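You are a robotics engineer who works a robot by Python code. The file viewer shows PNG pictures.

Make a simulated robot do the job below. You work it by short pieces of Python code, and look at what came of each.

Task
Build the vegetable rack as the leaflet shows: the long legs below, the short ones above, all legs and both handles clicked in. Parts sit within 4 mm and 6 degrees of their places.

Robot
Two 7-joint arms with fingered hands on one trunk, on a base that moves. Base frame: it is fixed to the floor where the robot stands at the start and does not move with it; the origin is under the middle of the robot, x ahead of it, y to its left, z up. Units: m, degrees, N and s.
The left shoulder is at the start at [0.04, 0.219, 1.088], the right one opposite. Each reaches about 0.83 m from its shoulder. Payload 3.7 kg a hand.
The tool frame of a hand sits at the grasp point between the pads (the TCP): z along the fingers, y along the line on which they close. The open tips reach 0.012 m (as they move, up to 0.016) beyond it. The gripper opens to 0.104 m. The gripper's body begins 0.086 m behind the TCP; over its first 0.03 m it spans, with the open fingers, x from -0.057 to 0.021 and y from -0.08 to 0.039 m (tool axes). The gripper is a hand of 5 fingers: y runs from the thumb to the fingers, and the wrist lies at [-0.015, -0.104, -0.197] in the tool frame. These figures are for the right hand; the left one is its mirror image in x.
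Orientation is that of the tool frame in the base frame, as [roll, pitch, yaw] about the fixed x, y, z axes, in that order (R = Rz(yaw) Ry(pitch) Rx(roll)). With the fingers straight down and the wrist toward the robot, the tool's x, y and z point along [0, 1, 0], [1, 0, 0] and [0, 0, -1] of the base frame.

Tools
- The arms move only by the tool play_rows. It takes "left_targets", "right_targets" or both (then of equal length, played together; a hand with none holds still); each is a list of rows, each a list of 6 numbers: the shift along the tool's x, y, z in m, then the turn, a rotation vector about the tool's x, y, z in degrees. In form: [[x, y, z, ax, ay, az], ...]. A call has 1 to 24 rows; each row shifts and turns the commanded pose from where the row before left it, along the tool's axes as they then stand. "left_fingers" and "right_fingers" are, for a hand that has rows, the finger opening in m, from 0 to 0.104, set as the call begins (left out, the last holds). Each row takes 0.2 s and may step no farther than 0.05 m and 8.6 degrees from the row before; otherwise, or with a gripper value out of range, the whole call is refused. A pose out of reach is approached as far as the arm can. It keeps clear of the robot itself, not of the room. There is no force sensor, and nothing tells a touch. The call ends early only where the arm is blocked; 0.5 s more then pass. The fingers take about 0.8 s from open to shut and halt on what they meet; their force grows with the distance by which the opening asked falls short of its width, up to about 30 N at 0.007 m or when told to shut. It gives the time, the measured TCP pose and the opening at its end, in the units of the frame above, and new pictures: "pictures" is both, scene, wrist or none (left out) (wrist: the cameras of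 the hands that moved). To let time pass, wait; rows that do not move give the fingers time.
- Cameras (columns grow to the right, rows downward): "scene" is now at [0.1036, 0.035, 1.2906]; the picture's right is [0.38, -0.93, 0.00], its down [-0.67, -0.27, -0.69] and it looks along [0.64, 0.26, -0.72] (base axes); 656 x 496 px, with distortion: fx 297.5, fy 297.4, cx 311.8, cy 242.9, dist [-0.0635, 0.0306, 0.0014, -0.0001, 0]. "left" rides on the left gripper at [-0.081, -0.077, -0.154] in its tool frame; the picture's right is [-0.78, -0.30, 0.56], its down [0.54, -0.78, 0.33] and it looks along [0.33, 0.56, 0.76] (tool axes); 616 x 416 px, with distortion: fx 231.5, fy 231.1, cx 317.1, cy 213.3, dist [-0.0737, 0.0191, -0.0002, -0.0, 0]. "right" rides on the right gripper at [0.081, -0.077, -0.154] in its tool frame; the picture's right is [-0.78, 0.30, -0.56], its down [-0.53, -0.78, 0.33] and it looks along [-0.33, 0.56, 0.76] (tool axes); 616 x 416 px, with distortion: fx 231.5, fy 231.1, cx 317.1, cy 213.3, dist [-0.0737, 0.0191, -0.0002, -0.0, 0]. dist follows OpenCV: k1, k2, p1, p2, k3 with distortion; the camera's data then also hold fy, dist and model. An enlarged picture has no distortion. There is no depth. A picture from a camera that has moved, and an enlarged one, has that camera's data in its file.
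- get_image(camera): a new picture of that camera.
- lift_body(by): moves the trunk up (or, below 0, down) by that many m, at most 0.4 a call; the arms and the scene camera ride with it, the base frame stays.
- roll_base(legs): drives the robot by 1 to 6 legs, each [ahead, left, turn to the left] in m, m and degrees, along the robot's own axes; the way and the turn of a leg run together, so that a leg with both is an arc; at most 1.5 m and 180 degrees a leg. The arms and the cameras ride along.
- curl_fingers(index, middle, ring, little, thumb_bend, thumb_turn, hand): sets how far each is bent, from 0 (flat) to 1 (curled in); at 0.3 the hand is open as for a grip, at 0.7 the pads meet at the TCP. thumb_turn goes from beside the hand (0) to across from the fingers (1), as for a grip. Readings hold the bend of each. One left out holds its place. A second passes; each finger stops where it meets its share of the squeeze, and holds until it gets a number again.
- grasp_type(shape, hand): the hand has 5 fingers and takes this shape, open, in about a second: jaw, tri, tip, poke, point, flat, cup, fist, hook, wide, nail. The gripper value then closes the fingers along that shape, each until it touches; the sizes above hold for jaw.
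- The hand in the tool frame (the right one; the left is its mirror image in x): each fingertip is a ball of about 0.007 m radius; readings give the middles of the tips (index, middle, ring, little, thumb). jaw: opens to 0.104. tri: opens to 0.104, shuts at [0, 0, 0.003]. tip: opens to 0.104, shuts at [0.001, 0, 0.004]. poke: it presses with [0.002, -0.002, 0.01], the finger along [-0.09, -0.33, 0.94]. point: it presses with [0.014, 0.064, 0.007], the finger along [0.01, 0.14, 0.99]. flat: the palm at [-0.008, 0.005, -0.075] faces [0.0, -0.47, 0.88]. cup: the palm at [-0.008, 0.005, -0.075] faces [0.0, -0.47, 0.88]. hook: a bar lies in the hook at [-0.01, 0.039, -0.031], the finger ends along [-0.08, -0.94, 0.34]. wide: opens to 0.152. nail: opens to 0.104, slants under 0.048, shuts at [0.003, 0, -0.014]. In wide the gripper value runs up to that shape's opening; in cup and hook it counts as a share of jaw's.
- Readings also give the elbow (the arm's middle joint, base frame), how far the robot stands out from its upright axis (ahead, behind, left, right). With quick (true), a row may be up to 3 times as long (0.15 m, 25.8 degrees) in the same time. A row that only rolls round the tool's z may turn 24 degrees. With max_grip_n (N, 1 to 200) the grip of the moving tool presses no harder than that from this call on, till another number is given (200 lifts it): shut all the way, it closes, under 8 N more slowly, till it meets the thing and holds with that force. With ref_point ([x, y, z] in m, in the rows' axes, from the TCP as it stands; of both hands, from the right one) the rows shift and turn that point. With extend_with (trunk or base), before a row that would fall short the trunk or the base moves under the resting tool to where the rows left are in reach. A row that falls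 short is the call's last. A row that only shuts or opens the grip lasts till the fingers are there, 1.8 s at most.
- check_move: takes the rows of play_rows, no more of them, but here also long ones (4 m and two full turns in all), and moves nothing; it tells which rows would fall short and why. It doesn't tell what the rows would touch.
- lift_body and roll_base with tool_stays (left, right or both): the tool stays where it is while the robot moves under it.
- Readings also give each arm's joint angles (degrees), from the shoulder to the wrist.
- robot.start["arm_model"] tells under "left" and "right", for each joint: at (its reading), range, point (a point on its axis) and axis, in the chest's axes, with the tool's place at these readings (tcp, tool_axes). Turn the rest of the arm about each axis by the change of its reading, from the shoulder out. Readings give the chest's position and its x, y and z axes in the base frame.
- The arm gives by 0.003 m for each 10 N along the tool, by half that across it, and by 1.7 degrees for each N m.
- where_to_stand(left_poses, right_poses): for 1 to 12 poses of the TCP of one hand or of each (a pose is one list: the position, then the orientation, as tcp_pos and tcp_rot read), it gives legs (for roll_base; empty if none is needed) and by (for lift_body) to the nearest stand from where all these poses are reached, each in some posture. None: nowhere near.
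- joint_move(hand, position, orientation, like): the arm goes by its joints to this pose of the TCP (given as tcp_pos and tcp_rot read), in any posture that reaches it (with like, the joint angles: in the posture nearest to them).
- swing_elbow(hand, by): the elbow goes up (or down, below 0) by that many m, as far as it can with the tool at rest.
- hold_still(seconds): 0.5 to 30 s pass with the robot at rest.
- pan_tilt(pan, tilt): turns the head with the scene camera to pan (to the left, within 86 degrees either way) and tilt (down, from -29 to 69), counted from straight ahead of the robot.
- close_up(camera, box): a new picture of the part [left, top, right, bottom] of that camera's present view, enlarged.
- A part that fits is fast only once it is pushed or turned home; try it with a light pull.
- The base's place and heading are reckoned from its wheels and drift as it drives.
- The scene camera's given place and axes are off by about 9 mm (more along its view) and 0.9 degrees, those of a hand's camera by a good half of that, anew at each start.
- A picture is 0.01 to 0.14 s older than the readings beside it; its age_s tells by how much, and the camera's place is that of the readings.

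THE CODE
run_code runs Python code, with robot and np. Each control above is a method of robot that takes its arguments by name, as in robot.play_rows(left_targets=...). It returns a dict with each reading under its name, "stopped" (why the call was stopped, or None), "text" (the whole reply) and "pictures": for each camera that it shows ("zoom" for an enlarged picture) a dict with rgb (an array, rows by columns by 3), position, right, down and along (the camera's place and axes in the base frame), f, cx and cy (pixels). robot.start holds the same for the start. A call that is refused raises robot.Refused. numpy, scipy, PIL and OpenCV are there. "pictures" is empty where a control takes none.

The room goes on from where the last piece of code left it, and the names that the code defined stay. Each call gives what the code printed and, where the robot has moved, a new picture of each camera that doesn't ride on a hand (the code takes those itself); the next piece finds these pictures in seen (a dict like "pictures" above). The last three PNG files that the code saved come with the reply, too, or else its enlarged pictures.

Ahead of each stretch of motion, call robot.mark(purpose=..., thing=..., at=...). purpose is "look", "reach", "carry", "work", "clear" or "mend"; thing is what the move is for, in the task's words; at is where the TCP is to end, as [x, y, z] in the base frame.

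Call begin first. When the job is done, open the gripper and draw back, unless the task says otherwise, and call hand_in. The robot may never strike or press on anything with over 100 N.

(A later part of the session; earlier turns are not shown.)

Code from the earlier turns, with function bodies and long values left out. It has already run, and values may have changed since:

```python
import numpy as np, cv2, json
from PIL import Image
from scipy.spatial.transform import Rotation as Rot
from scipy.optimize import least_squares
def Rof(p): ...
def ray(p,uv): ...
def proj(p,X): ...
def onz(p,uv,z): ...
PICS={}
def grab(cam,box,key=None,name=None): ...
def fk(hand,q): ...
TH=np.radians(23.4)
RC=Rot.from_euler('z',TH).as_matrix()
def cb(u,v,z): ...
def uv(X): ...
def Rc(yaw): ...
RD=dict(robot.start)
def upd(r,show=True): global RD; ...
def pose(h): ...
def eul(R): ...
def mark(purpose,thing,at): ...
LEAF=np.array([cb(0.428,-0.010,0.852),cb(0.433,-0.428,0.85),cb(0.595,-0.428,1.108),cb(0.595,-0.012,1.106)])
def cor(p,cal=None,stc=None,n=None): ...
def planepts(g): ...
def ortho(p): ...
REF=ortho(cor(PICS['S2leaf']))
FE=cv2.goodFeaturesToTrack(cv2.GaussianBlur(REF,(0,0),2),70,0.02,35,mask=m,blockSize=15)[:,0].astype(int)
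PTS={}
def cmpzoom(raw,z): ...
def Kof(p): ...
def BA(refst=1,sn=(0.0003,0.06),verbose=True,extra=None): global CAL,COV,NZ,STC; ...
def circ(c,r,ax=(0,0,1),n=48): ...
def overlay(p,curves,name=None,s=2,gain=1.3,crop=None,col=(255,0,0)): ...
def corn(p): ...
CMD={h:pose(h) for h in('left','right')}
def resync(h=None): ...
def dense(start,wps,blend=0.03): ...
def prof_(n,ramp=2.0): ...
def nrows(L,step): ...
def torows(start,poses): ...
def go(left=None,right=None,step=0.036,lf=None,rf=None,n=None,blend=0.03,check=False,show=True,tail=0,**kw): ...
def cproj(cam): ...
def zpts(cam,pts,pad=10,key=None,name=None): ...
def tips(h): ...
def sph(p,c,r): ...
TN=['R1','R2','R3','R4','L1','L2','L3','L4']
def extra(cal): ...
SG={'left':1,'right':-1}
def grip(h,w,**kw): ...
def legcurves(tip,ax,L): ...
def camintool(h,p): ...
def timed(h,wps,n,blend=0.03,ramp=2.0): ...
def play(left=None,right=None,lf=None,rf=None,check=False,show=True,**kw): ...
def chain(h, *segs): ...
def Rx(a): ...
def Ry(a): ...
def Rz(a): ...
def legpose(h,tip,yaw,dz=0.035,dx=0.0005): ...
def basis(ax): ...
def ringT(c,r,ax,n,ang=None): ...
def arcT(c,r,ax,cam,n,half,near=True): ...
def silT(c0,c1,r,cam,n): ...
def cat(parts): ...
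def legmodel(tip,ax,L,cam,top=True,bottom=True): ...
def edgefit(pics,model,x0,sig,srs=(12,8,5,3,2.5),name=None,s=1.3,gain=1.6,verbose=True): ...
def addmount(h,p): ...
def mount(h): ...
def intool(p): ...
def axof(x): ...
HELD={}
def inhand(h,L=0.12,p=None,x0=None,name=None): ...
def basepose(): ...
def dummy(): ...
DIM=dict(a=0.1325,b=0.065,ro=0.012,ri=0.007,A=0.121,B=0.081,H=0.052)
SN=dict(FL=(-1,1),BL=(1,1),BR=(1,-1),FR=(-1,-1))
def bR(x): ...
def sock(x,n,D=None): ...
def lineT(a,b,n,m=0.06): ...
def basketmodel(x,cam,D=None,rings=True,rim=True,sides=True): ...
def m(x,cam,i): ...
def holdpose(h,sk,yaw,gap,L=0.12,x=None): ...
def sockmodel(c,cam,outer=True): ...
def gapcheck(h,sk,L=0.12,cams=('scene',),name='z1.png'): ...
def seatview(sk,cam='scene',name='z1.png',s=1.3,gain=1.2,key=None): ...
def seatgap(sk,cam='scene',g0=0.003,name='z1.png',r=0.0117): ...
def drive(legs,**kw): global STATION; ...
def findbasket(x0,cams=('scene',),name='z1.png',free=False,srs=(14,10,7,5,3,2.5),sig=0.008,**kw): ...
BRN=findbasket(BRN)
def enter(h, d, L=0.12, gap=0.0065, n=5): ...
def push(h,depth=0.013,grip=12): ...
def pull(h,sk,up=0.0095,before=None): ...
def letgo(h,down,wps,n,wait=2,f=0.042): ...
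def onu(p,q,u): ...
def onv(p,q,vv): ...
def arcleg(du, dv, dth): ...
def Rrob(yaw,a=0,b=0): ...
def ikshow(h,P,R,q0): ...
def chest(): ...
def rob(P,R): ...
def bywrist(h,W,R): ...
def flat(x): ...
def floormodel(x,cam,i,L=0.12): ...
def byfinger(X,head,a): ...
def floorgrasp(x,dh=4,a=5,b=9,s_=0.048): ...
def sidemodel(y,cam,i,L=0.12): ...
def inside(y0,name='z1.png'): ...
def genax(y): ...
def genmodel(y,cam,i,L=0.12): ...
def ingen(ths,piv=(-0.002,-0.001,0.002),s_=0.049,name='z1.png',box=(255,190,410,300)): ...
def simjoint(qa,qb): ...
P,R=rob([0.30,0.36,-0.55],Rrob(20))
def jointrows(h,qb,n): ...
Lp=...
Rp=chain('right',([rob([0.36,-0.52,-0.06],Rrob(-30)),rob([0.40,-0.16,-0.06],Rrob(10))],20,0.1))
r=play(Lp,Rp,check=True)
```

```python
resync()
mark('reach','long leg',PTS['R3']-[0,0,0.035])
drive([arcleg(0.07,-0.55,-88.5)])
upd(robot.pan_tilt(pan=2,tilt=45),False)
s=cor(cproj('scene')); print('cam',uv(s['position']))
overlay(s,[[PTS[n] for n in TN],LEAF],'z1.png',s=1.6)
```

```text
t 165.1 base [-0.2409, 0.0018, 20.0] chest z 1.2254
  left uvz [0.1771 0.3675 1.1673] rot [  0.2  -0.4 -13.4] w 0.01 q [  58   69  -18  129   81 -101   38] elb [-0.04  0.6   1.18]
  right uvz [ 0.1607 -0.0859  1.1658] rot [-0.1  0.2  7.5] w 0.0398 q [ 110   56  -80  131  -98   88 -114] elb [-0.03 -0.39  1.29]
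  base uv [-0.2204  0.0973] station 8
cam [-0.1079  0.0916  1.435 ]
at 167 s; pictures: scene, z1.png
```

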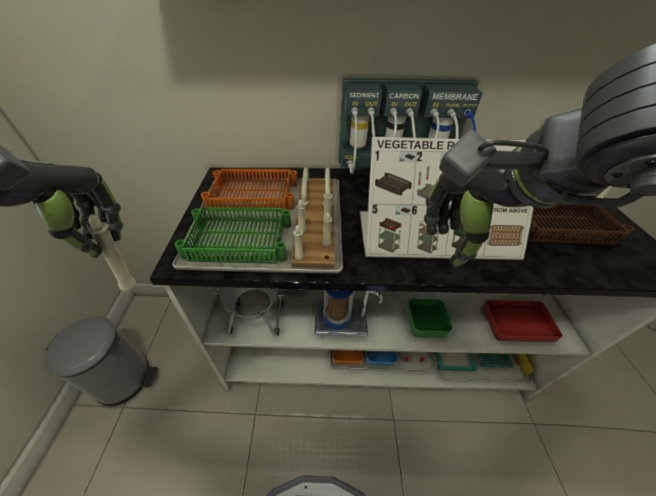

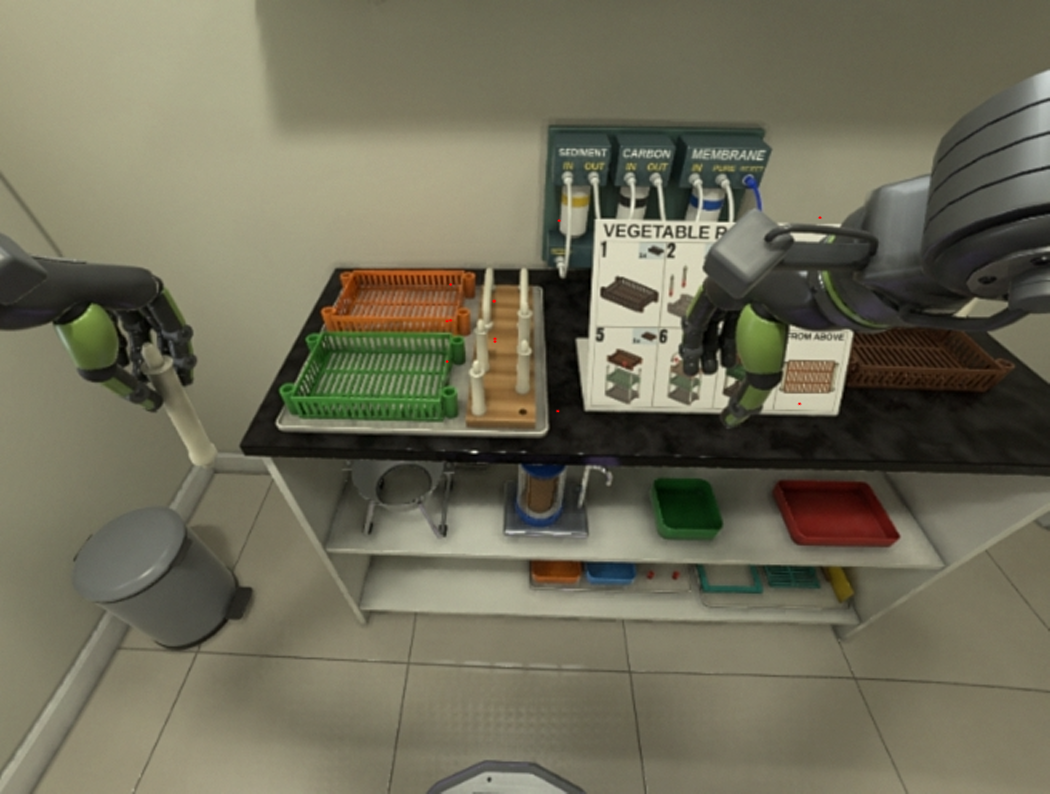

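```python
TH0=np.radians(23.4); RC0=Rz(23.4)
WP={n:RC0.T@X for n,X in PTS.items()}      # world points in the counter frame of station 1
OFF=np.zeros(3)
def wp(u,v,z): return cb(u,v,z)+OFF
def uw(X): return uv(np.array(X)-OFF)
def setframe(th,off):
    global TH,RC,OFF
    TH=th; RC=Rot.from_euler('z',TH).as_matrix(); OFF=np.array([off[0],off[1],0.])
def toW(p):
    # the picture with its camera expressed in station 1's base frame
    q=dict(cor(p)); M=RC0@RC.T; q['position']=M@(q['position']-OFF); q['right'],q['down'],q['along']=(M@Rof(cor(p))).T; return q
def localize(cam='scene',sr=40,hw=22):
    for rep in range(2):
        if rep==0: p=zpts(cam,[wp(*(RC0.T@X)) for X in LEAF],12)
        q=toW(p); I=ortho(q); Ib=cv2.GaussianBlur(I,(0,0),1.0); Rb=cv2.GaussianBlur(REF,(0,0),1.2); out=[]
        for i,(x,y) in enumerate(FE):
            if 'f%d'%i not in WP: continue
            T=Rb[y-hw:y+hw+1,x-hw:x+hw+1]; x0,y0=max(0,x-hw-sr),max(0,y-hw-sr); S=Ib[y0:y+hw+sr+1,x0:x+hw+sr+1]
            r=cv2.matchTemplate(S,T,cv2.TM_CCOEFF_NORMED); _,mx,_,(a,b)=cv2.minMaxLoc(r)
            if mx<0.8 or a in(0,r.shape[1]-1) or b in(0,r.shape[0]-1): continue
            dx=0.5*(r[b,a-1]-r[b,a+1])/(r[b,a-1]-2*r[b,a]+r[b,a+1]); dy=0.5*(r[b-1,a]-r[b+1,a])/(r[b-1,a]-2*r[b,a]+r[b+1,a])
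            out.append((i,x0+a+hw+dx,y0+b+hw+dy))
        out=np.array(out); px=proj(q,planepts(out[:,1:])); Xw=np.array([WP['f%d'%i] for i in out[:,0].astype(int)]); pc=cor(p)
        f=lambda y:(proj(pc,Xw@Rot.from_euler('z',y[0]).as_matrix().T+[y[1],y[2],0])-px).ravel()
        s=least_squares(f,[TH,OFF[0],OFF[1]],loss='cauchy',f_scale=1.0,x_scale=0.001); setframe(s.x[0],s.x[1:])
    b,Rb_=basepose(); print('localize: %d features, med %.2f px; TH %.2f OFF'%(len(out),np.median(abs(s.fun)),np.degrees(TH)),OFF[:2],'base in world',uw(b)[:2],'heading %.1f'%(RD['robot x, y, heading'][2]-np.degrees(TH)))
a=onz(s,np.array((584,411))/1.6,0.852); b=onz(s,np.array((840,416))/1.6,0.852); hole=onz(s,np.array((523,411))/1.6,0.875)
th=np.arctan2(b[0]-a[0],a[1]-b[1]); print(np.degrees(th))
setframe(th,(hole-Rot.from_euler('z',th).apply(WP['R1']))[:2]); localize()
for n in('R2','R3','L1'): print(n,proj(s,wp(*WP[n]))*1.6)
dummy()
```

```text
20.0407847065507
localize: 32 features, med 0.11 px; TH 19.91 OFF [-0.0041 -0.0196] base in world [-0.2154  0.1007] heading 0.1
R2 [[523.7392 340.2417]]
R3 [[524.4271 301.9369]]
L1 [[475.1114 361.1335]]
at 167 s; pictures: z1.png
```

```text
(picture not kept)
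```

```python
mark('look','wall shelf above the rack',CMD['right'][0])
upd(robot.pan_tilt(pan=-18,tilt=12),False)
s=cor(cproj('scene')); PICS['s24']=cproj('scene'); print('cam',uw(s['position']))
overlay(s,[],'z1.png',s=1.6)
```

```text
cam [-0.0955  0.0663  1.4935]
at 168 s; pictures: scene, z1.png
```

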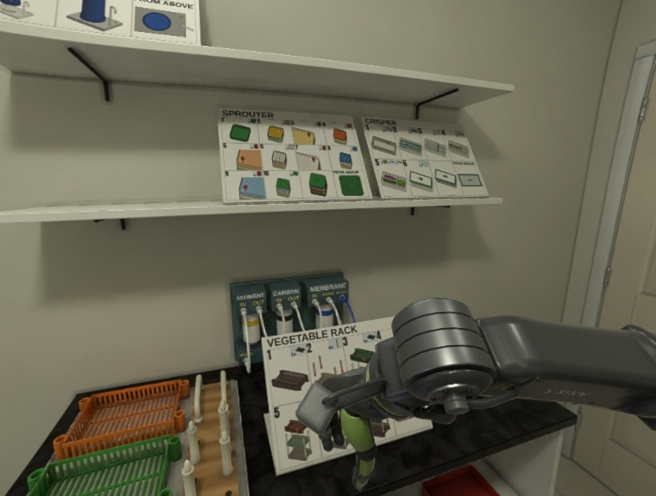

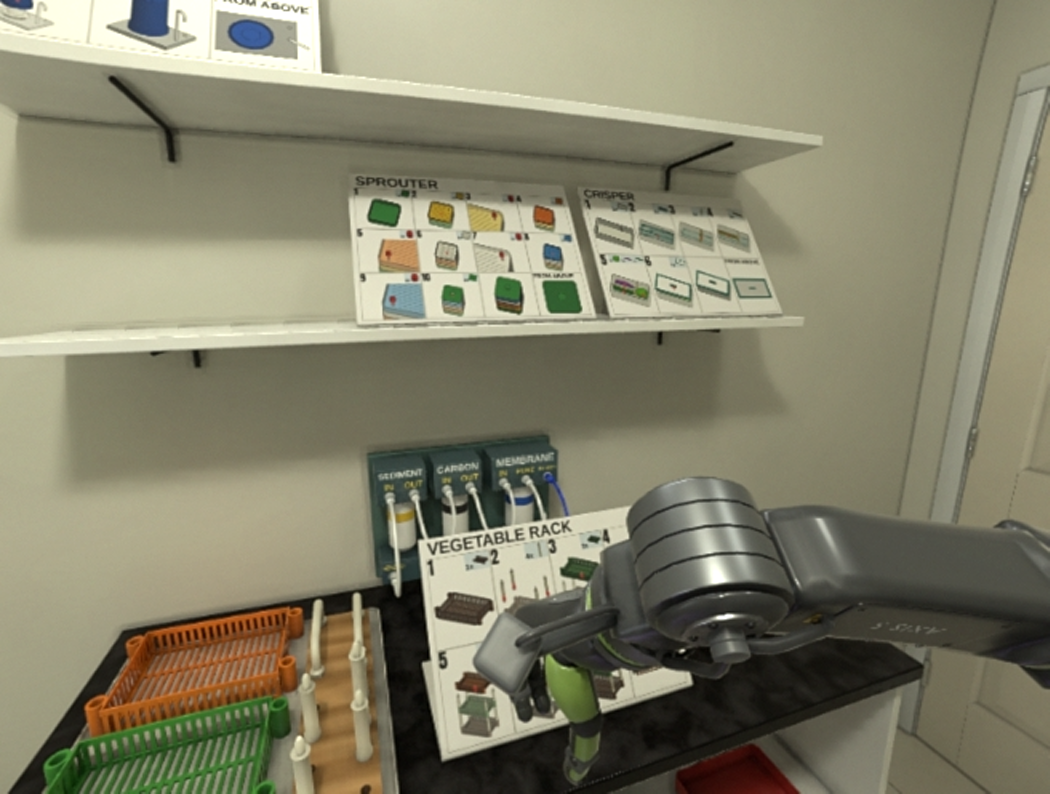

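```python
def wray(p,q): o,v=ray(p,q); return uw(o),uv(v)
def wonu(p,q,u): o,v=wray(p,q); return o+v*(u-o[0])/v[0]
def wonz(p,q,z): o,v=wray(p,q); return o+v*(z-o[2])/v[2]
def wonv(p,q,vv): o,v=wray(p,q); return o+v*(vv-o[1])/v[1]
print('counter back corner',wonz(s,np.array((122,631))/1.6,0.85),wonz(s,np.array((330,596))/1.6,0.85))
UWALL=wonz(s,np.array((330,596))/1.6,0.85)[0]
for nm,q in dict(backleft=(66,319),upperbackleft=(20,115),upperbackright=(733,172),brR_low=(660,346),brL_low=(197,367)).items(): print(nm,wonu(s,np.array(q)/1.6,UWALL))
ub=wonu(s,np.array((733,172))/1.6,UWALL)
print('upper front right',wonz(s,np.array((821,148))/1.6,ub[2]),wonv(s,np.array((821,148))/1.6,ub[1]))
print('lower front right top/bottom',wonv(s,np.array((803,318))/1.6,ub[1]),wonv(s,np.array((803,326))/1.6,ub[1]))
# the sprouter sheet's corner from two stands
s11=cor(PICS['s11']); o1,v1=ray(s11,(585,96)); o1=RC0.T@o1-[0.010,-0.02,0]; v1=RC0.T@v1; o2,v2=wray(s,np.array((357,325))/1.6)
A=np.zeros((3,3));b=np.zeros(3)
for o,v in((o1,v1),(o2,v2)): M=np.eye(3)-np.outer(v,v);A+=M;b+=M@o
print('sheet corner',np.linalg.solve(A,b))
p=grab('scene',[400,175,520,230]); overlay(p,[],'z1.png',s=1.2)
```

```text
counter back corner [0.8845 0.542  0.85  ] [0.8804 0.1504 0.85  ]
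backleft [0.8804 0.5339 1.4586]
upperbackleft [0.8804 0.5403 1.774 ]
upperbackright [ 0.8804 -0.8326  1.7752]
brR_low [ 0.8804 -0.6487  1.3605]
brL_low [0.8804 0.3445 1.3645]
upper front right [ 0.6659 -0.8505  1.7752] [ 0.6511 -0.8326  1.7697]
lower front right top/bottom [ 0.6513 -0.8326  1.4375] [ 0.6492 -0.8326  1.421 ]
sheet corner [0.6858 0.0559 1.4447]
at 168 s; pictures: z1.png
```

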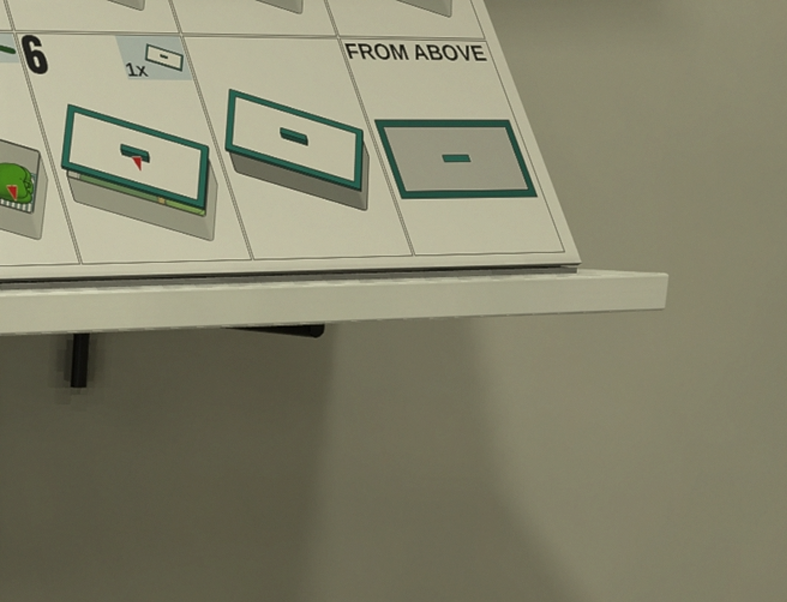

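```python
def goto(u,v,head=0.0):
    b=uw(basepose()[0]); return drive([arcleg(u-b[0],v-b[1],head-(RD['robot x, y, heading'][2]-np.degrees(TH)))])
mark('reach','long leg',wp(*WP['R3'])-[0,0,0.035])
upd(robot.pan_tilt(pan=4,tilt=51),False)
goto(0.035,-0.03)
localize()
def findleg(n,L,cams=('scene',),name='z1.png',zs=0.0002):
    t0=wp(*WP[n]); z=np.array([0,0,1.]); ps=[cor(zpts(c,[t0+[0,0,0.01],t0-[0,0,L+0.02]],12)) for c in cams]
    y=edgefit(ps,lambda y,cam,i:legmodel(y,z,L,cam),t0,[.002,.002,zs],srs=(8,5,3,2.5),name=name,s=1 if len(cams)>1 else 0.8,gain=1.3); print('  leg',n,'shift',np.round(uv(y-t0)*1e3,1)); return y
tR3=findleg('R3',0.12,cams=('scene','right'),zs=0.001)
GEN=ingen([83],box=(240,190,410,305),name=None)
```

```text
t 172.1 base [0.0385, -0.0404, 20.0] chest z 1.226
  left uvz [0.4087 0.2443 1.1679] rot [  0.3  -0.4 -10.2] w 0.01 q [  58   69  -18  129   81 -101   38] elb [0.18 0.46 1.18]
  right uvz [ 0.4184 -0.2098  1.1658] rot [-0.1  0.3 10.5] w 0.0398 q [ 110   56  -80  131  -98   88 -114] elb [ 0.25 -0.52  1.3 ]
  base uv [ 0.0224 -0.0511] station 9
localize: 62 features, med 0.09 px; TH 19.74 OFF [ 0.0001 -0.0198] base in world [ 0.0292 -0.0324] heading 0.3
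  fit: inliers 97 of 204, med 0.91 px sd [0.1 0.1 0.2]
  leg R3 shift [-2.1 -0.1  2.3]
  fit: inliers 91 of 110, med 0.26 px sd [0.3 0.3 0.6 1.7 2. ]
angle [83.7  2.2] tip [-0.0072  0.0018 -0.0428] axis at thumb [-0.002   0.      0.0043] tip-thumb 0.0474 dist of tips to axis [0.0135 0.0173 0.0302 0.0459 0.0161]
at 172 s; pictures: scene, z1.png
```

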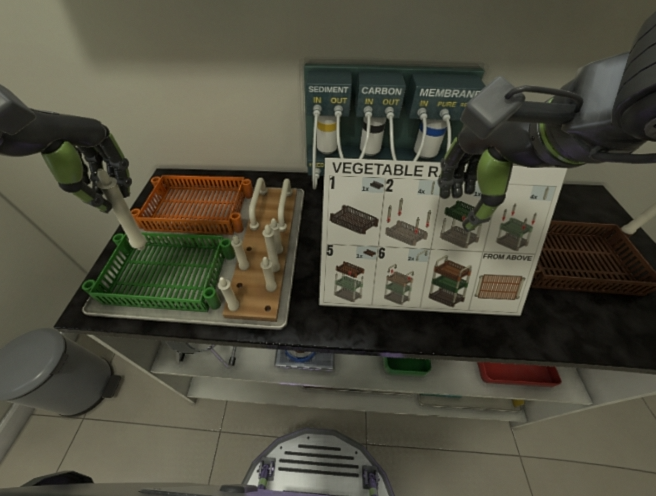

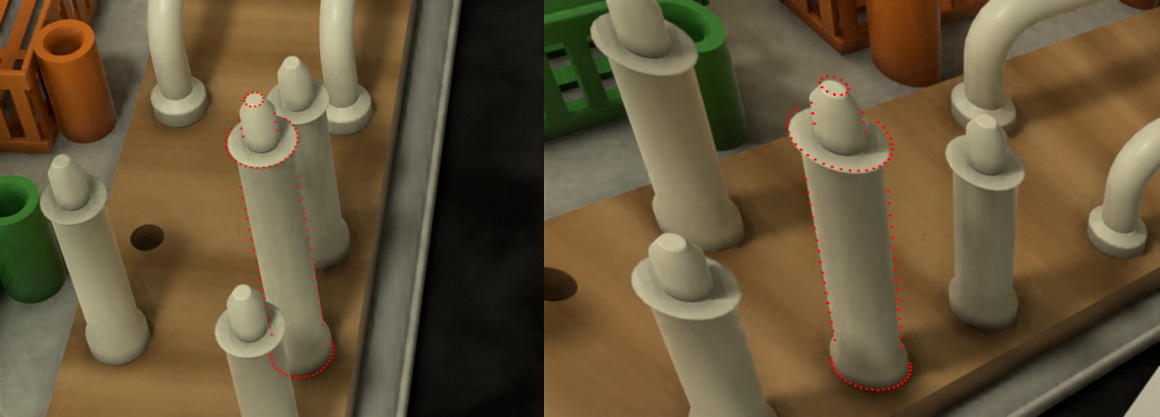

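```python
resync()
tR3=findleg('R3',0.12,name=None)
gR=legpose('right',tR3,10,dx=0.001)
play(right=chain('right',([(wp(0.47,0.03,1.13),gR[1]),(gR[0]+[0,0,0.075],gR[1]),gR],15,0.04)),rf=0.042)
xo=inhand('right',x0=[-0.001,0,-0.035,0,0],name='z1.png')
```

```text
fit: inliers 68 of 102, med 0.68 px sd [0.2 0.1 0.2]
  leg R3 shift [ 0.3  0.3 -0.1]
t 175.5 base [0.0384, -0.0404, 20.0] chest z 1.2243
  left uvz [0.4074 0.247  1.1693] rot [  0.3  -0.4 -10. ] w 0.01 q [  58   68  -19  130   81 -102   38] elb [0.18 0.46 1.18]
  right uvz [0.5063 0.0766 0.9792] rot [-0.1  0.1 10.3] w 0.0398 q [  92    0 -101   90 -126   75  -92] elb [ 0.38 -0.25  1.23]
   right meas-cmd uvz mm [-0.6  2.3 -0.7] deg [-0.12  0.08  0.26]
  fit: inliers 83 of 102, med 0.27 px sd [0.4 0.3 0.6 2.  1.8]
right tip [-0.0049  0.001  -0.0343] at pads [-0.0048  0.0011  0.004 ] bottom [-0.0047  0.0012  0.1052] tilt [-0.1 -0.1]
at 175 s; pictures: scene, z1.png
```

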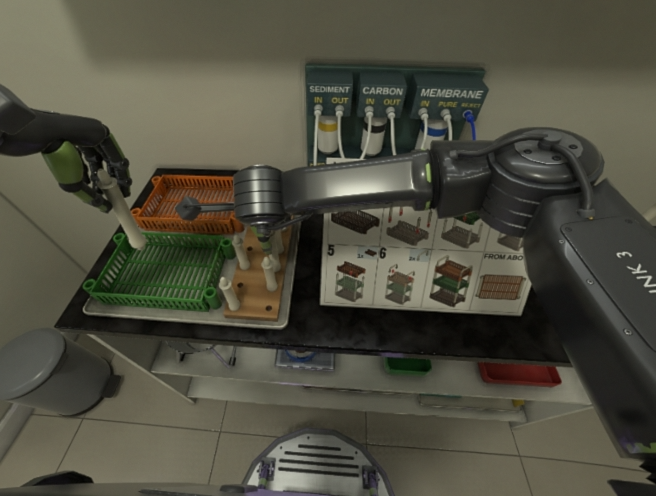

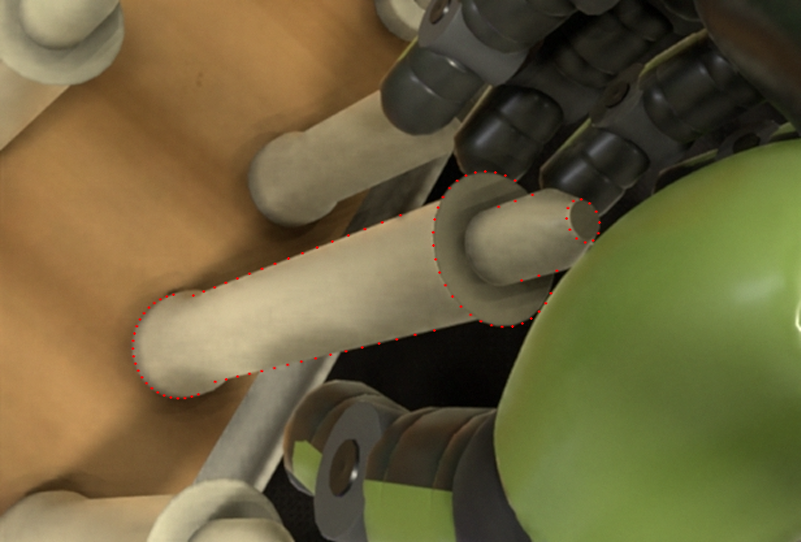

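```python
def closeon(h,xo,L=0.12):
    p0,R0=CMD[h]; at=xo[:3]-axof(xo)*(0.004-xo[2]); p1=p0+R0@[at[0]-SG[h]*0.0010,at[1]-0.0002,0]
    play(**{h:[((p0+p1)/2,R0)]+[(p1,R0)]*6,h[0]+'f':0.0},max_grip_n=6,show=False)
    x=inhand(h,L,x0=[SG[h]*0.001,-0.0005,xo[2],0,0]); HELD[h]=x; print('  w',RD[h+'_gripper_width'],RD[h+'_fingertips'])
    at=x[:3]-axof(x)*(0.004-x[2]); return 0.006<RD[h+'_gripper_width']<0.016 and -0.0008<SG[h]*at[0]<0.003
if closeon('right',xo):
    mark('carry','long leg',wp(0.522,-0.467,1.005))
    p0=CMD['right'][0]
    play(right=chain('right',([(p0+[0,0,0.012],)],2),([(p0+[0,0,0.14],),(wp(0.43,-0.18,1.16),Rc(15))],14,0.04)),show=False)
    HELD['right']=inhand('right',name='z1.png')
```

```text
right meas-cmd uvz mm [-0.3  2.4  0.3] deg [-0.13  0.18  0.16]
  fit: inliers 81 of 102, med 0.34 px sd [0.4 0.3 0.6 1.9 1.8]
right tip [-0.0014  0.0007 -0.0335] at pads [-0.0014  0.0003  0.004 ] bottom [-0.0014 -0.0007  0.106 ] tilt [0.  0.6]
  w 0.011 [[0.0063, 0.0121, 0.0043], [-0.0106, 0.0113, 0.0043], [-0.0275, 0.0045, 0.0007], [-0.0432, 0.0068, -0.013], [0.0004, -0.015, 0.0031]]
   right meas-cmd uvz mm [-1.1  2.4  0.1] deg [-0.12  0.07  0.06]
  fit: inliers 78 of 102, med 0.39 px sd [0.4 0.4 0.6 2.  1.9]
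right tip [-0.0017  0.0007 -0.0336] at pads [-0.0012  0.      0.004 ] bottom [-0.0001 -0.0017  0.1059] tilt [-0.6  1. ]
at 181 s; pictures: scene, z1.png
```

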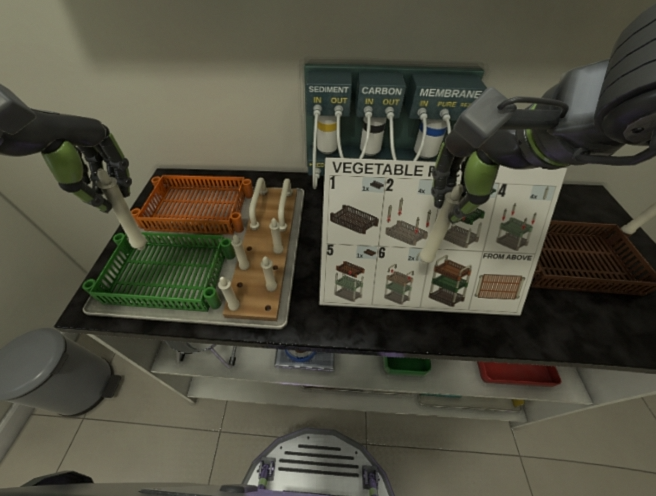

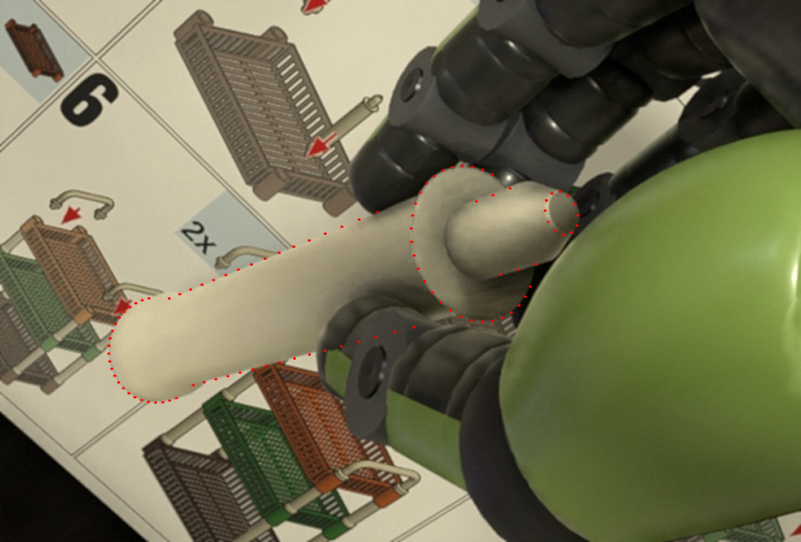

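```python
def gen2held(y): ax=genax(y); return np.r_[y[:3],ax[0]/-ax[2],ax[1]/-ax[2]]
HELD['left']=gen2held(GEN)
outs=[]
for h,c in(('left','right'),('right','left'),('left','scene'),('right','scene')):
    P,R=pose(h); t=P+R@HELD[h][:3]; a=R@axof(HELD[h])
    try:
        p=cor(zpts(c,[t-a*0.125,t-a*0.165],8)); o=overlay(p,[circ(t-a*0.1395,0.0117,a,16),circ(t-a*0.159,0.003,a,8)],s=1,gain=1.3); outs.append(cv2.resize(o,(450,320)))
    except Exception as e: print(h,c,e)
while len(outs)<4: outs.append(np.zeros_like(outs[0]))
Image.fromarray(np.vstack([np.hstack(outs[:2]),np.hstack(outs[2:])])).save('z1.png')
```

```text
left right -375 is not a number from 0 to 616
right left 912 is not a number from 0 to 616
at 181 s; pictures: z1.png
```

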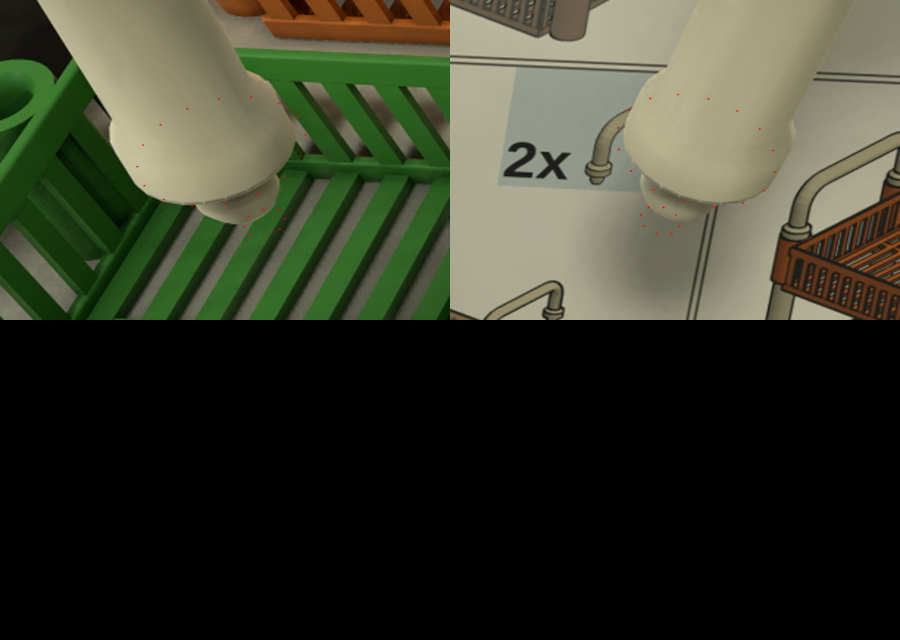

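```python
goto(0.035,-0.60)
upd(robot.pan_tilt(pan=0,tilt=50),False)
localize()
def bx(u,v,z,yaw=0): return np.r_[uv(wp(u,v,z)),0,0,np.radians(yaw)]
BRN=findbasket(bx(0.587,-0.602,0.9008,-0.8)); print('world',uw(cb(*BRN[:3])))
HELD['right']=inhand('right'); HELD['left']=inhand('left')
```

```text
t 184.4 base [0.2453, -0.5712, 18.6] chest z 1.2254
  left uvz [ 0.4219 -0.3287  1.1679] rot [  0.2  -0.5 -10.9] w 0.01 q [  58   68  -19  129   81 -101   38] elb [ 0.19 -0.11  1.18]
  right uvz [ 0.4285 -0.7731  1.1611] rot [-0.2  0.2 14.1] w 0.0101 q [ 109   55  -80  131  -98   84 -117] elb [ 0.25 -1.09  1.29]
  base uv [ 0.038  -0.6205] station 10
localize: 52 features, med 0.30 px; TH 19.21 OFF [ 0.0113 -0.0246] base in world [ 0.0412 -0.5932] heading -0.6
  fit: inliers 113 of 184, med 0.37 px sd [0.2 0.1 0.1 0.1 0.1 1.1]
  basket [ 0.5969 -0.635   0.9008] [-0.   -0.   -1.28]
world [ 0.5943 -0.6081  0.9008]
  fit: inliers 84 of 102, med 0.26 px sd [0.4 0.3 0.6 1.9 1.8]
right tip [-0.0021  0.0001 -0.0333] at pads [-0.0016  0.0001  0.004 ] bottom [-0.0002  0.0001  0.1062] tilt [-0.8 -0. ]
  fit: inliers 81 of 102, med 0.46 px sd [0.3 0.3 0.6 1.6 1.9]
left tip [-0.0066  0.0023 -0.0419] at pads [-0.0017  0.0005  0.0037] bottom [ 0.0082 -0.0032  0.0967] tilt [-6.1  2.3]
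at 185 s; pictures: scene, z1.png
```

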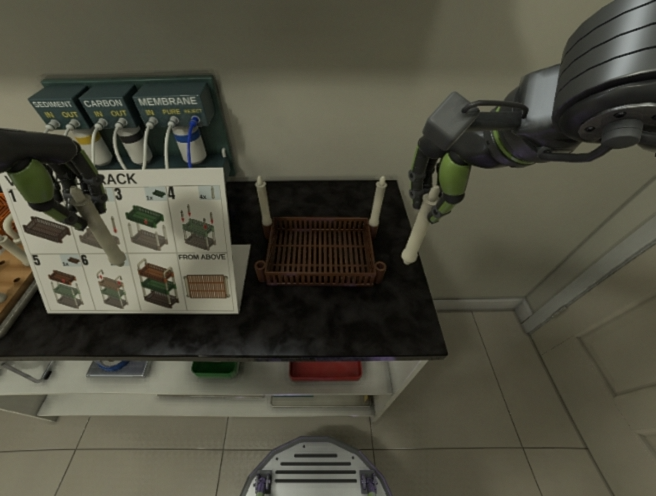

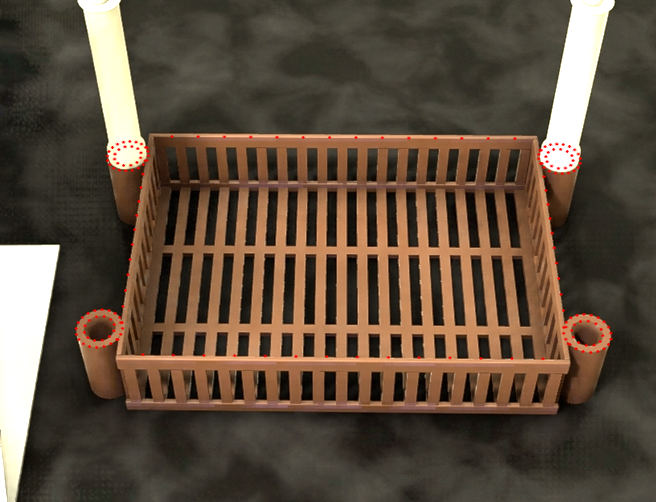

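```python
sk=sock(BRN,'FL'); tR=holdpose('right',sk,7,0.030)
mark('carry','long leg',tR[0]-[0,0,0.03])
play(right=chain('right',([(tR[0]+cb(-0.04,-0.07,0.085),tR[1]),(tR[0]+[0,0,0.03],tR[1]),tR],12,0.05)))
ds=gapcheck('right',sk)
```

```text
t 188.3 base [0.2454, -0.5712, 18.6] chest z 1.2254
  left uvz [ 0.4243 -0.3272  1.1678] rot [  0.3  -0.5 -10.5] w 0.01 q [  59   68  -19  130   81 -102   38] elb [ 0.2  -0.11  1.18]
  right uvz [ 0.5352 -0.5002  1.0359] rot [-0.7  0.   7.2] w 0.0104 q [  97    0  -96   88 -120   80  -95] elb [ 0.39 -0.82  1.26]
   right meas-cmd uvz mm [ 0.8  0.5 -1.1] deg [0.1  0.01 0.19]
  fit: inliers 81 of 102, med 0.26 px sd [0.4 0.3 0.6 1.9 1.9]
right tip [-0.0022  0.0015 -0.0333] at pads [-0.0015  0.0004  0.004 ] bottom [ 0.0005 -0.0024  0.1061] tilt [-1.1  1.6]
   right socket-plug uvz mm [  2.8  -1.6 -12. ] | leg vs FK [-0.3 -0. ] socket vs model [ 0.2 -0.5]
   scene socket-plug uvz mm [  2.4  -1.6 -12. ] | leg vs FK [0.3 0.6] socket vs model [0.4 0.1]
   leg axis uv deg [ 1.6 -0.2] shoulder gap mm 29.0
at 188 s; pictures: scene, z1.png
```

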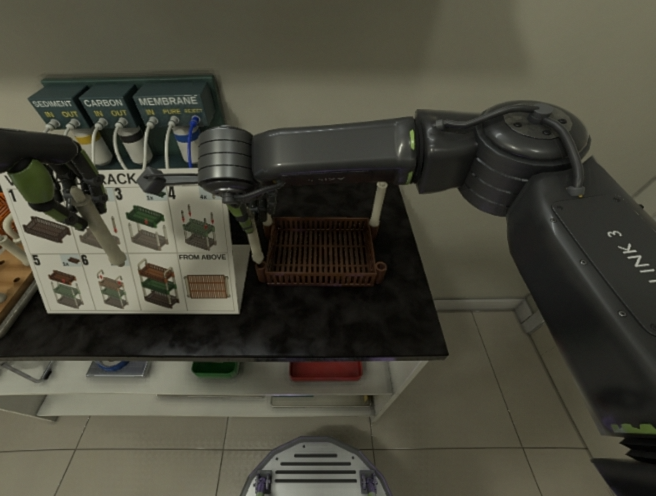

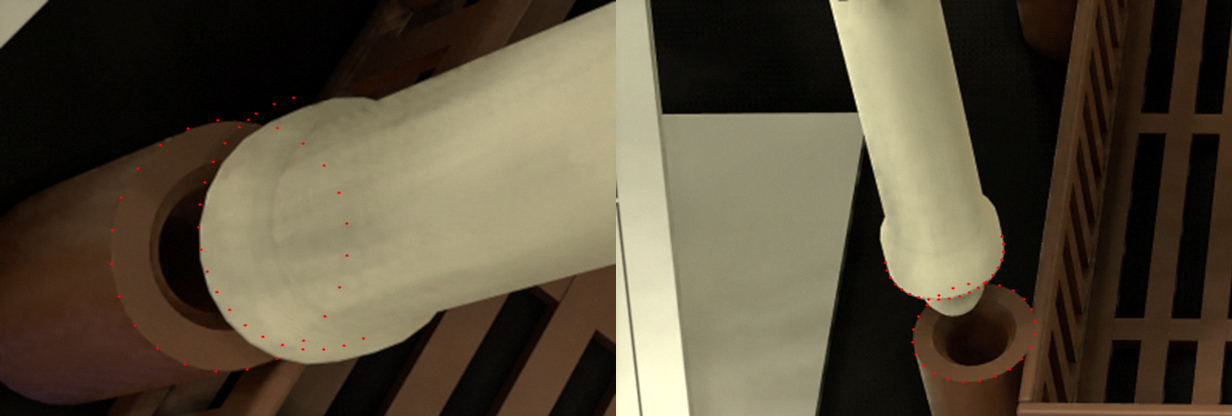

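```python
def seat(h,sk,d,L=0.12,dopull=True,over=0.0065):
    enter(h,d,L)
    HELD[h]=inhand(h,L); g=seatgap(sk,g0=0.0075,name=None)
    if not 0.003<g<0.0105: print('gap unexpected'); seatview(sk); return False
    push(h,depth=g+over); HELD[h]=inhand(h,L); pa=seatview(sk,s=1)
    if dopull: pull(h,sk,up=over+0.0058,before=pa)
    return True
seat('right',sk,(ds[0]+ds[1])/2)
```

```text
right meas-cmd uvz mm [ 0.1  0.6 -0.3] deg [ 0.13 -0.09  0.32]
  fit: inliers 83 of 102, med 0.25 px sd [0.4 0.3 0.6 1.9 1.8]
right tip [-0.0015  0.001  -0.0332] at pads [-0.0013  0.0003  0.004 ] bottom [-0.0009 -0.0014  0.1063] tilt [-0.3  1. ]
   gap mm 7.5 socket shift [0.4 0.  0. ]
   right meas-cmd uvz mm [-0.4  0.2  4.4] deg [ 0.17 -0.39  0.12]
  fit: inliers 83 of 102, med 0.24 px sd [0.4 0.4 0.6 2.  1.9]
right tip [-0.0022  0.002  -0.0343] at pads [-0.0016  0.0008  0.004 ] bottom [-0.0002 -0.0023  0.1051] tilt [-0.8  1.8]
   right meas-cmd uvz mm [-2.1  0.2 -1.5] deg [-0.08 -0.01  0.32]
at 192 s; pictures: scene, z1.png
```

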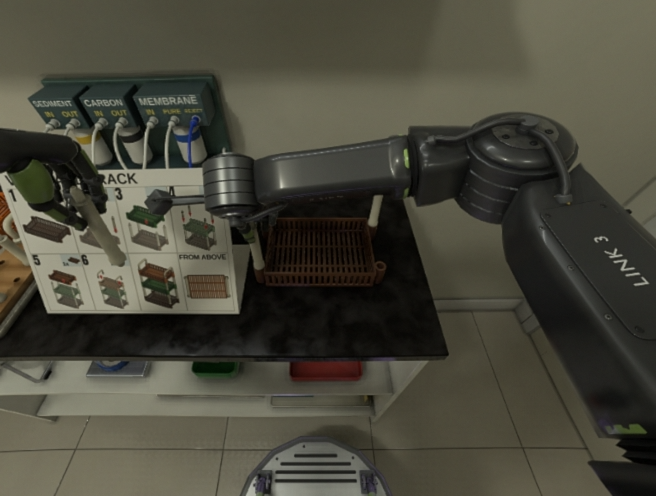

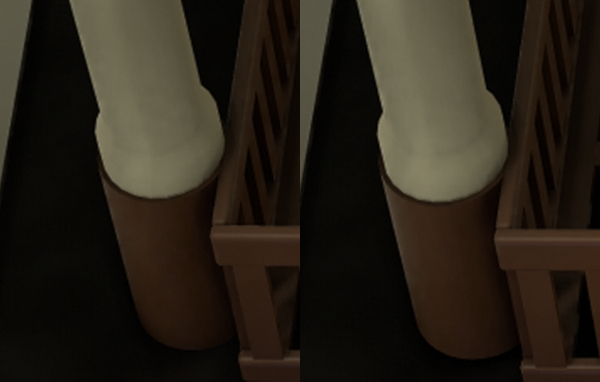

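```python
letgo('right',0.004,[(wp(0.43,-0.70,1.15),Rc(5)),(wp(0.42,-0.90,1.16),Rc(0))],17)
BRN=findbasket(BRN,name='z2.png'); print('world',uw(cb(*BRN[:3])))
HELD['left']=inhand('left')
sk=sock(BRN,'FR'); tL=holdpose('left',sk,-22,0.030)
mark('carry','long leg',tL[0]-[0,0,0.03])
Lp=chain('left',([(wp(0.44,-0.55,1.165),Rc(-18)),(tL[0]+cb(-0.01,0.02,0.07),tL[1]),tL],17,0.06))
play(left=Lp)
ds=gapcheck('left',sk)
```

```text
right meas-cmd uvz mm [-2.4  0.7 -0.5] deg [ 0.02 -0.    0.12]
   right meas-cmd uvz mm [-2.7 -1.3 -1.1] deg [ 0.2  -0.1  -0.01]
  fit: inliers 98 of 184, med 0.62 px sd [0.2 0.1 0.1 0.1 0.1 1.2]
  basket [ 0.5952 -0.6327  0.9008] [ 0.   -0.   -0.72]
world [ 0.5926 -0.6057  0.9008]
  fit: inliers 80 of 102, med 0.47 px sd [0.3 0.3 0.6 1.6 1.9]
left tip [-0.0063  0.0025 -0.0417] at pads [-0.0016  0.0006  0.0037] bottom [ 0.0079 -0.0032  0.097 ] tilt [-5.9  2.4]
t 202.9 base [0.2454, -0.5712, 18.6] chest z 1.2304
  left uvz [ 0.5282 -0.7637  1.0263] rot [ -5.6  -2.5 -21.8] w 0.0101 q [ 81   4 -82  91  47 -76  68] elb [ 0.4  -0.4   1.18]
  right uvz [ 0.4215 -0.9297  1.1584] rot [ 0.2 -0.1 -0. ] w 0.0425 q [ 106   82  -77  132  -97   86 -130] elb [ 0.14 -1.15  1.25]
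   left meas-cmd uvz mm [-0.3 -2.7 -1.9] deg [ 0.17 -0.22  0.12]
  fit: inliers 85 of 102, med 0.29 px sd [0.3 0.3 0.5 1.6 1.8]
left tip [-0.0069  0.0018 -0.0429] at pads [-0.0021  0.0001  0.0037] bottom [ 0.0075 -0.0033  0.0958] tilt [-6.   2.1]
   left socket-plug uvz mm [  0.7   1.7 -12.4] | leg vs FK [0.3 0.7] socket vs model [ 1.  -0.2]
   scene socket-plug uvz mm [ -0.2   2.2 -12.4] | leg vs FK [0.1 0.2] socket vs model [-0.1 -0.2]
   leg axis uv deg [-0.5 -0.2] shoulder gap mm 29.4
at 203 s; pictures: scene, z2.png, z1.png
```

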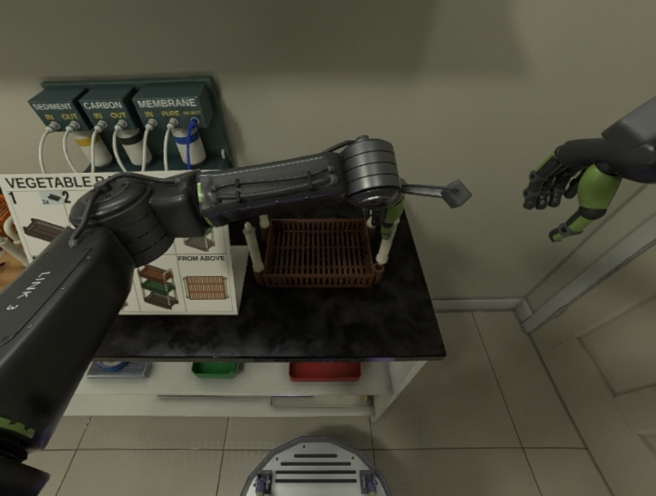

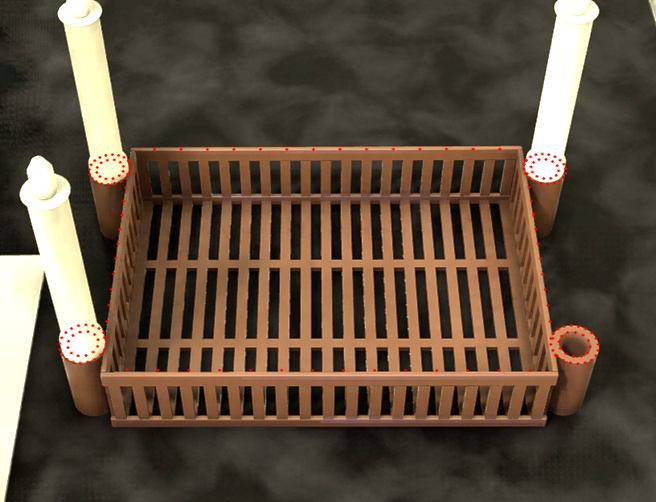

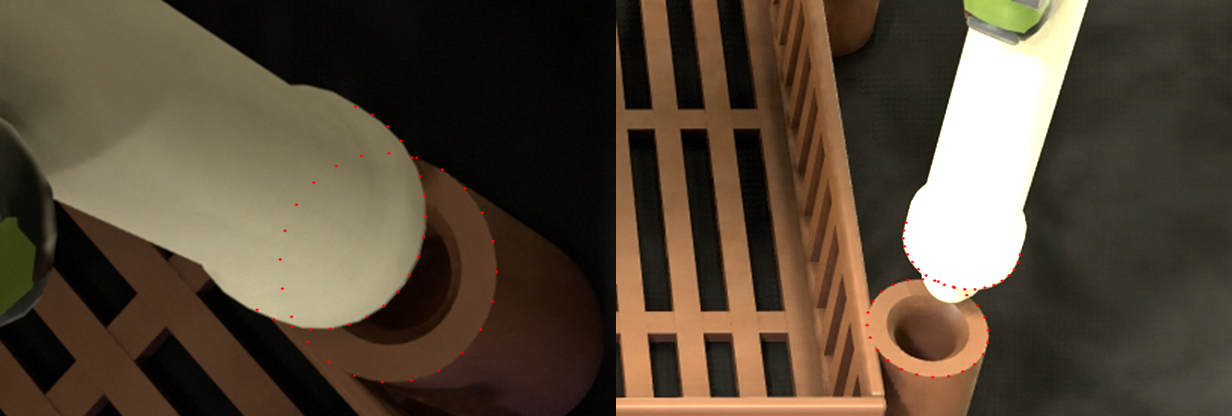

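```python
enter('left',(ds[0]*2+ds[1])/3)
HELD['left']=inhand('left'); g=seatgap(sk,g0=0.0075,name=None)
if 0.003<g<0.0105:
    p0,R0=CMD['left']; mark('work','long leg',p0-[0,0,g]); dep=g+0.0065
    play(left=[(p0-[0,0,dep*f],R0) for f in(0.05,0.2,0.45,0.7,0.88,1.0)],lf=0.007,max_grip_n=12,show=False)
    HELD['left']=inhand('left',name='z2.png'); pa=seatview(sk,s=1); print(RD['left_fingertips'])
```

```text
left meas-cmd uvz mm [-1.1 -2.  -2.2] deg [0.41 0.01 0.05]
  fit: inliers 75 of 102, med 0.25 px sd [0.3 0.3 0.6 1.6 1.8]
left tip [-0.0071  0.0011 -0.0435] at pads [-0.0022 -0.0002  0.0037] bottom [ 0.0071 -0.0027  0.0952] tilt [-5.9  1.6]
   gap mm 7.2 socket shift [ 0.3 -0.3  0. ]
   left meas-cmd uvz mm [-0.8 -1.6  1.6] deg [ 0.08 -0.29 -0.11]
  fit: inliers 79 of 102, med 0.24 px sd [0.3 0.3 0.5 1.6 1.9]
left tip [-0.0066  0.0036 -0.0447] at pads [-0.0016  0.0016  0.0037] bottom [ 0.0078 -0.002   0.0939] tilt [-5.9  2.3]
[[-0.0058, 0.013, 0.0036], [0.011, 0.0086, 0.0018], [0.0272, 0.004, -0.0015], [0.0419, 0.0072, -0.012], [0.0006, -0.0133, 0.0019]]
at 206 s; pictures: scene, z2.png, z1.png
```

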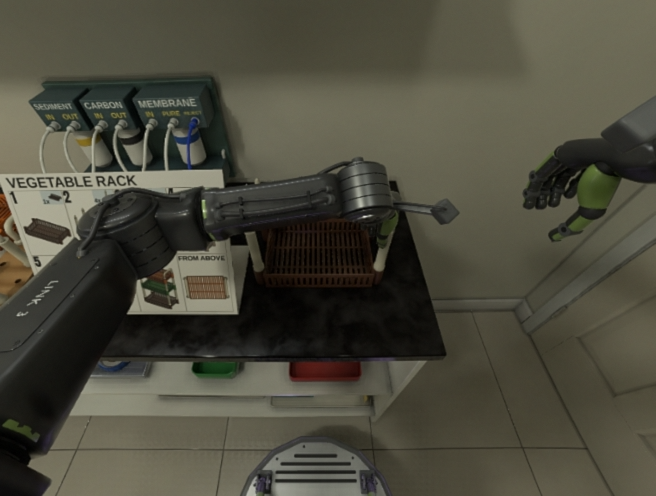

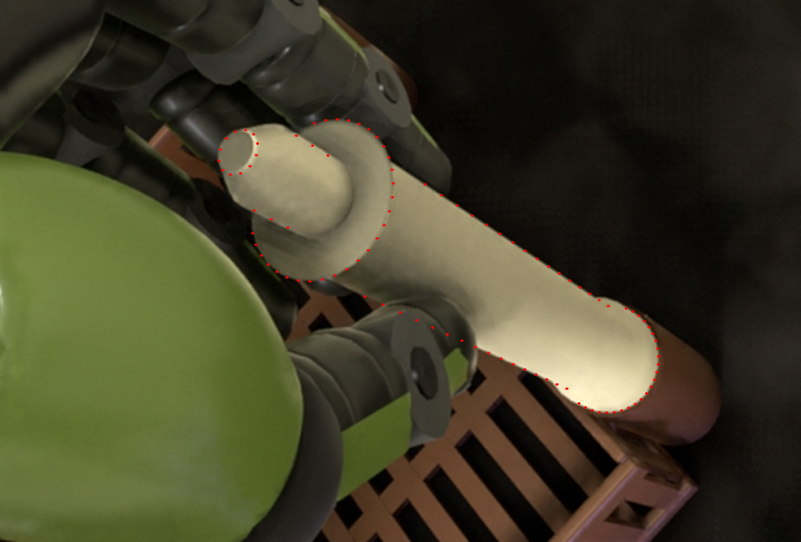

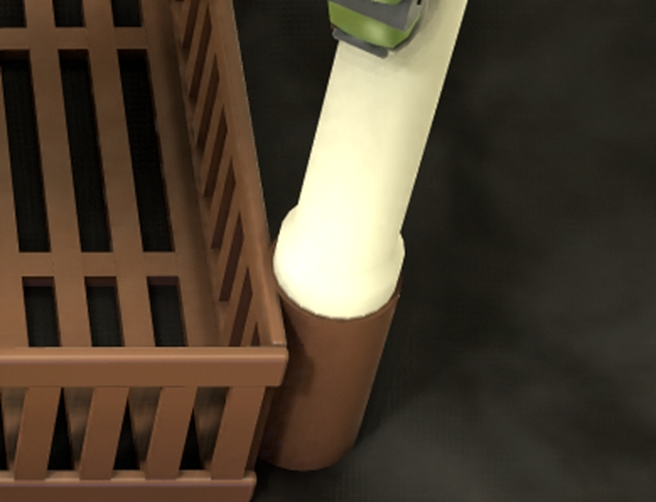

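```python
pull('left',sk,up=0.0118,before=pa); HELD['left']=inhand('left')
```

```text
left meas-cmd uvz mm [-0.6 -2.2 -1.6] deg [0.41 0.01 0.15]
  fit: inliers 79 of 102, med 0.29 px sd [0.3 0.3 0.6 1.7 1.9]
left tip [-0.0066  0.0023 -0.044 ] at pads [-0.0026  0.001   0.0038] bottom [ 0.005  -0.0013  0.095 ] tilt [-4.8  1.4]
at 207 s; pictures: scene, z1.png
```

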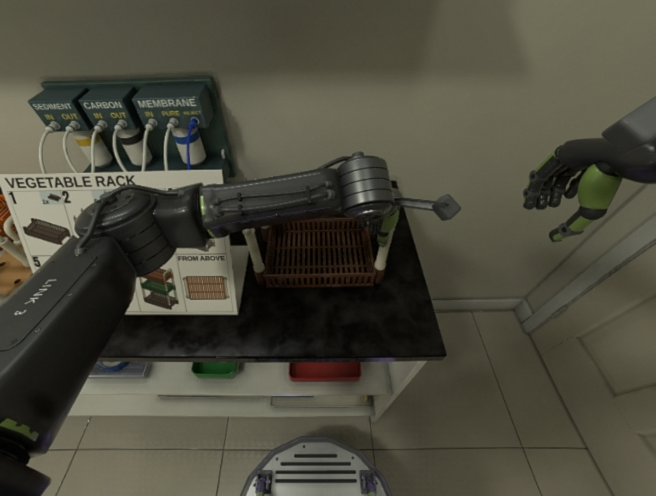

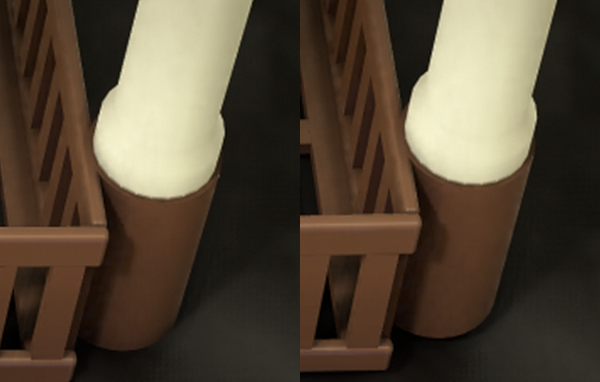

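```python
letgo('left',0.0045,[(wp(0.45,-0.55,1.16),Rc(-10)),(wp(0.43,-0.35,1.16),Rc(0))],17)
localize()
def rackmodel(x,cam,L=0.12,names=SN,rim=True):
    R=bR(x); z=R[:,2]; parts=[]
    for n in names:
        s=sock(x,n); parts+=[legmodel(s+z*(L+0.0195),z,L,cam),silT(s-z*0.004,s-z*0.04,DIM['ro'],cam,4)]
    if rim: parts.append(basketmodel(x,cam,rings=False))
    return cat(parts)
def findrack(x0,L=0.12,cams=('scene',),name='z1.png',srs=(8,6,4,3,2.5),sig=0.005,zs=0.0002,**kw):
    G=np.array([sock(x0,n)+[0,0,dz] for n in SN for dz in(-0.04,L+0.025)]); ps=[cor(zpts(c,G,6)) for c in cams]
    x=edgefit(ps,lambda y,cam,i:rackmodel(y,cam,L,**kw),x0,[sig,sig,zs,.0002,.0002,.03],srs=srs,name=name,s=1.5 if len(ps)==1 else 1,gain=1.3); print('  rack',x[:3],np.round(np.degrees(x[3:]),2),'world',uw(cb(*x[:3]))); return x
BRN=findrack(BRN)
for n in SN:
    t0=sock(BRN,n)+[0,0,0.1395]; p=cor(zpts('scene',[t0+[0,0,0.005],t0-[0,0,0.14]],8))
    y=edgefit([p],lambda y,cam,i:legmodel(t0+[y[0],y[1],0],[y[0]-y[2],y[1]-y[3],0.14],0.12,cam),[0,0,0,0],[.002]*4,srs=(8,5,3,2.5),verbose=False)
    print(n,'tip off',np.round(uv([y[0],y[1],0])*1e3,1)[:2],'foot off',np.round(uv([y[2],y[3],0])*1e3,1)[:2])
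RACKW=np.r_[uw(cb(*BRN[:3])),BRN[3:]]
```

```text
left meas-cmd uvz mm [ 0.2 -1.1 -2. ] deg [0.41 0.01 0.15]
   left meas-cmd uvz mm [-0.5 -2.7  0.9] deg [ 0.2  -0.1   0.19]
localize: 52 features, med 0.25 px; TH 19.20 OFF [ 0.0115 -0.0243] base in world [ 0.0409 -0.5933] heading -0.6
  fit: inliers 445 of 496, med 0.24 px sd [0.1 0.  0.1 0.2 0.2 0.5]
  rack [ 0.5943 -0.6333  0.9008] [ 0.    0.   -0.14] world [ 0.5914 -0.6066  0.9008]
FL tip off [ 0.2 -0.1] foot off [0. 0.]
BL tip off [ 0.4 -0.1] foot off [0.4 0. ]
BR tip off [ 0. -0.] foot off [ 0.2 -0. ]
FR tip off [ 0.1 -0.2] foot off [ 0.2 -0.1]
at 215 s; pictures: scene, z1.png
```

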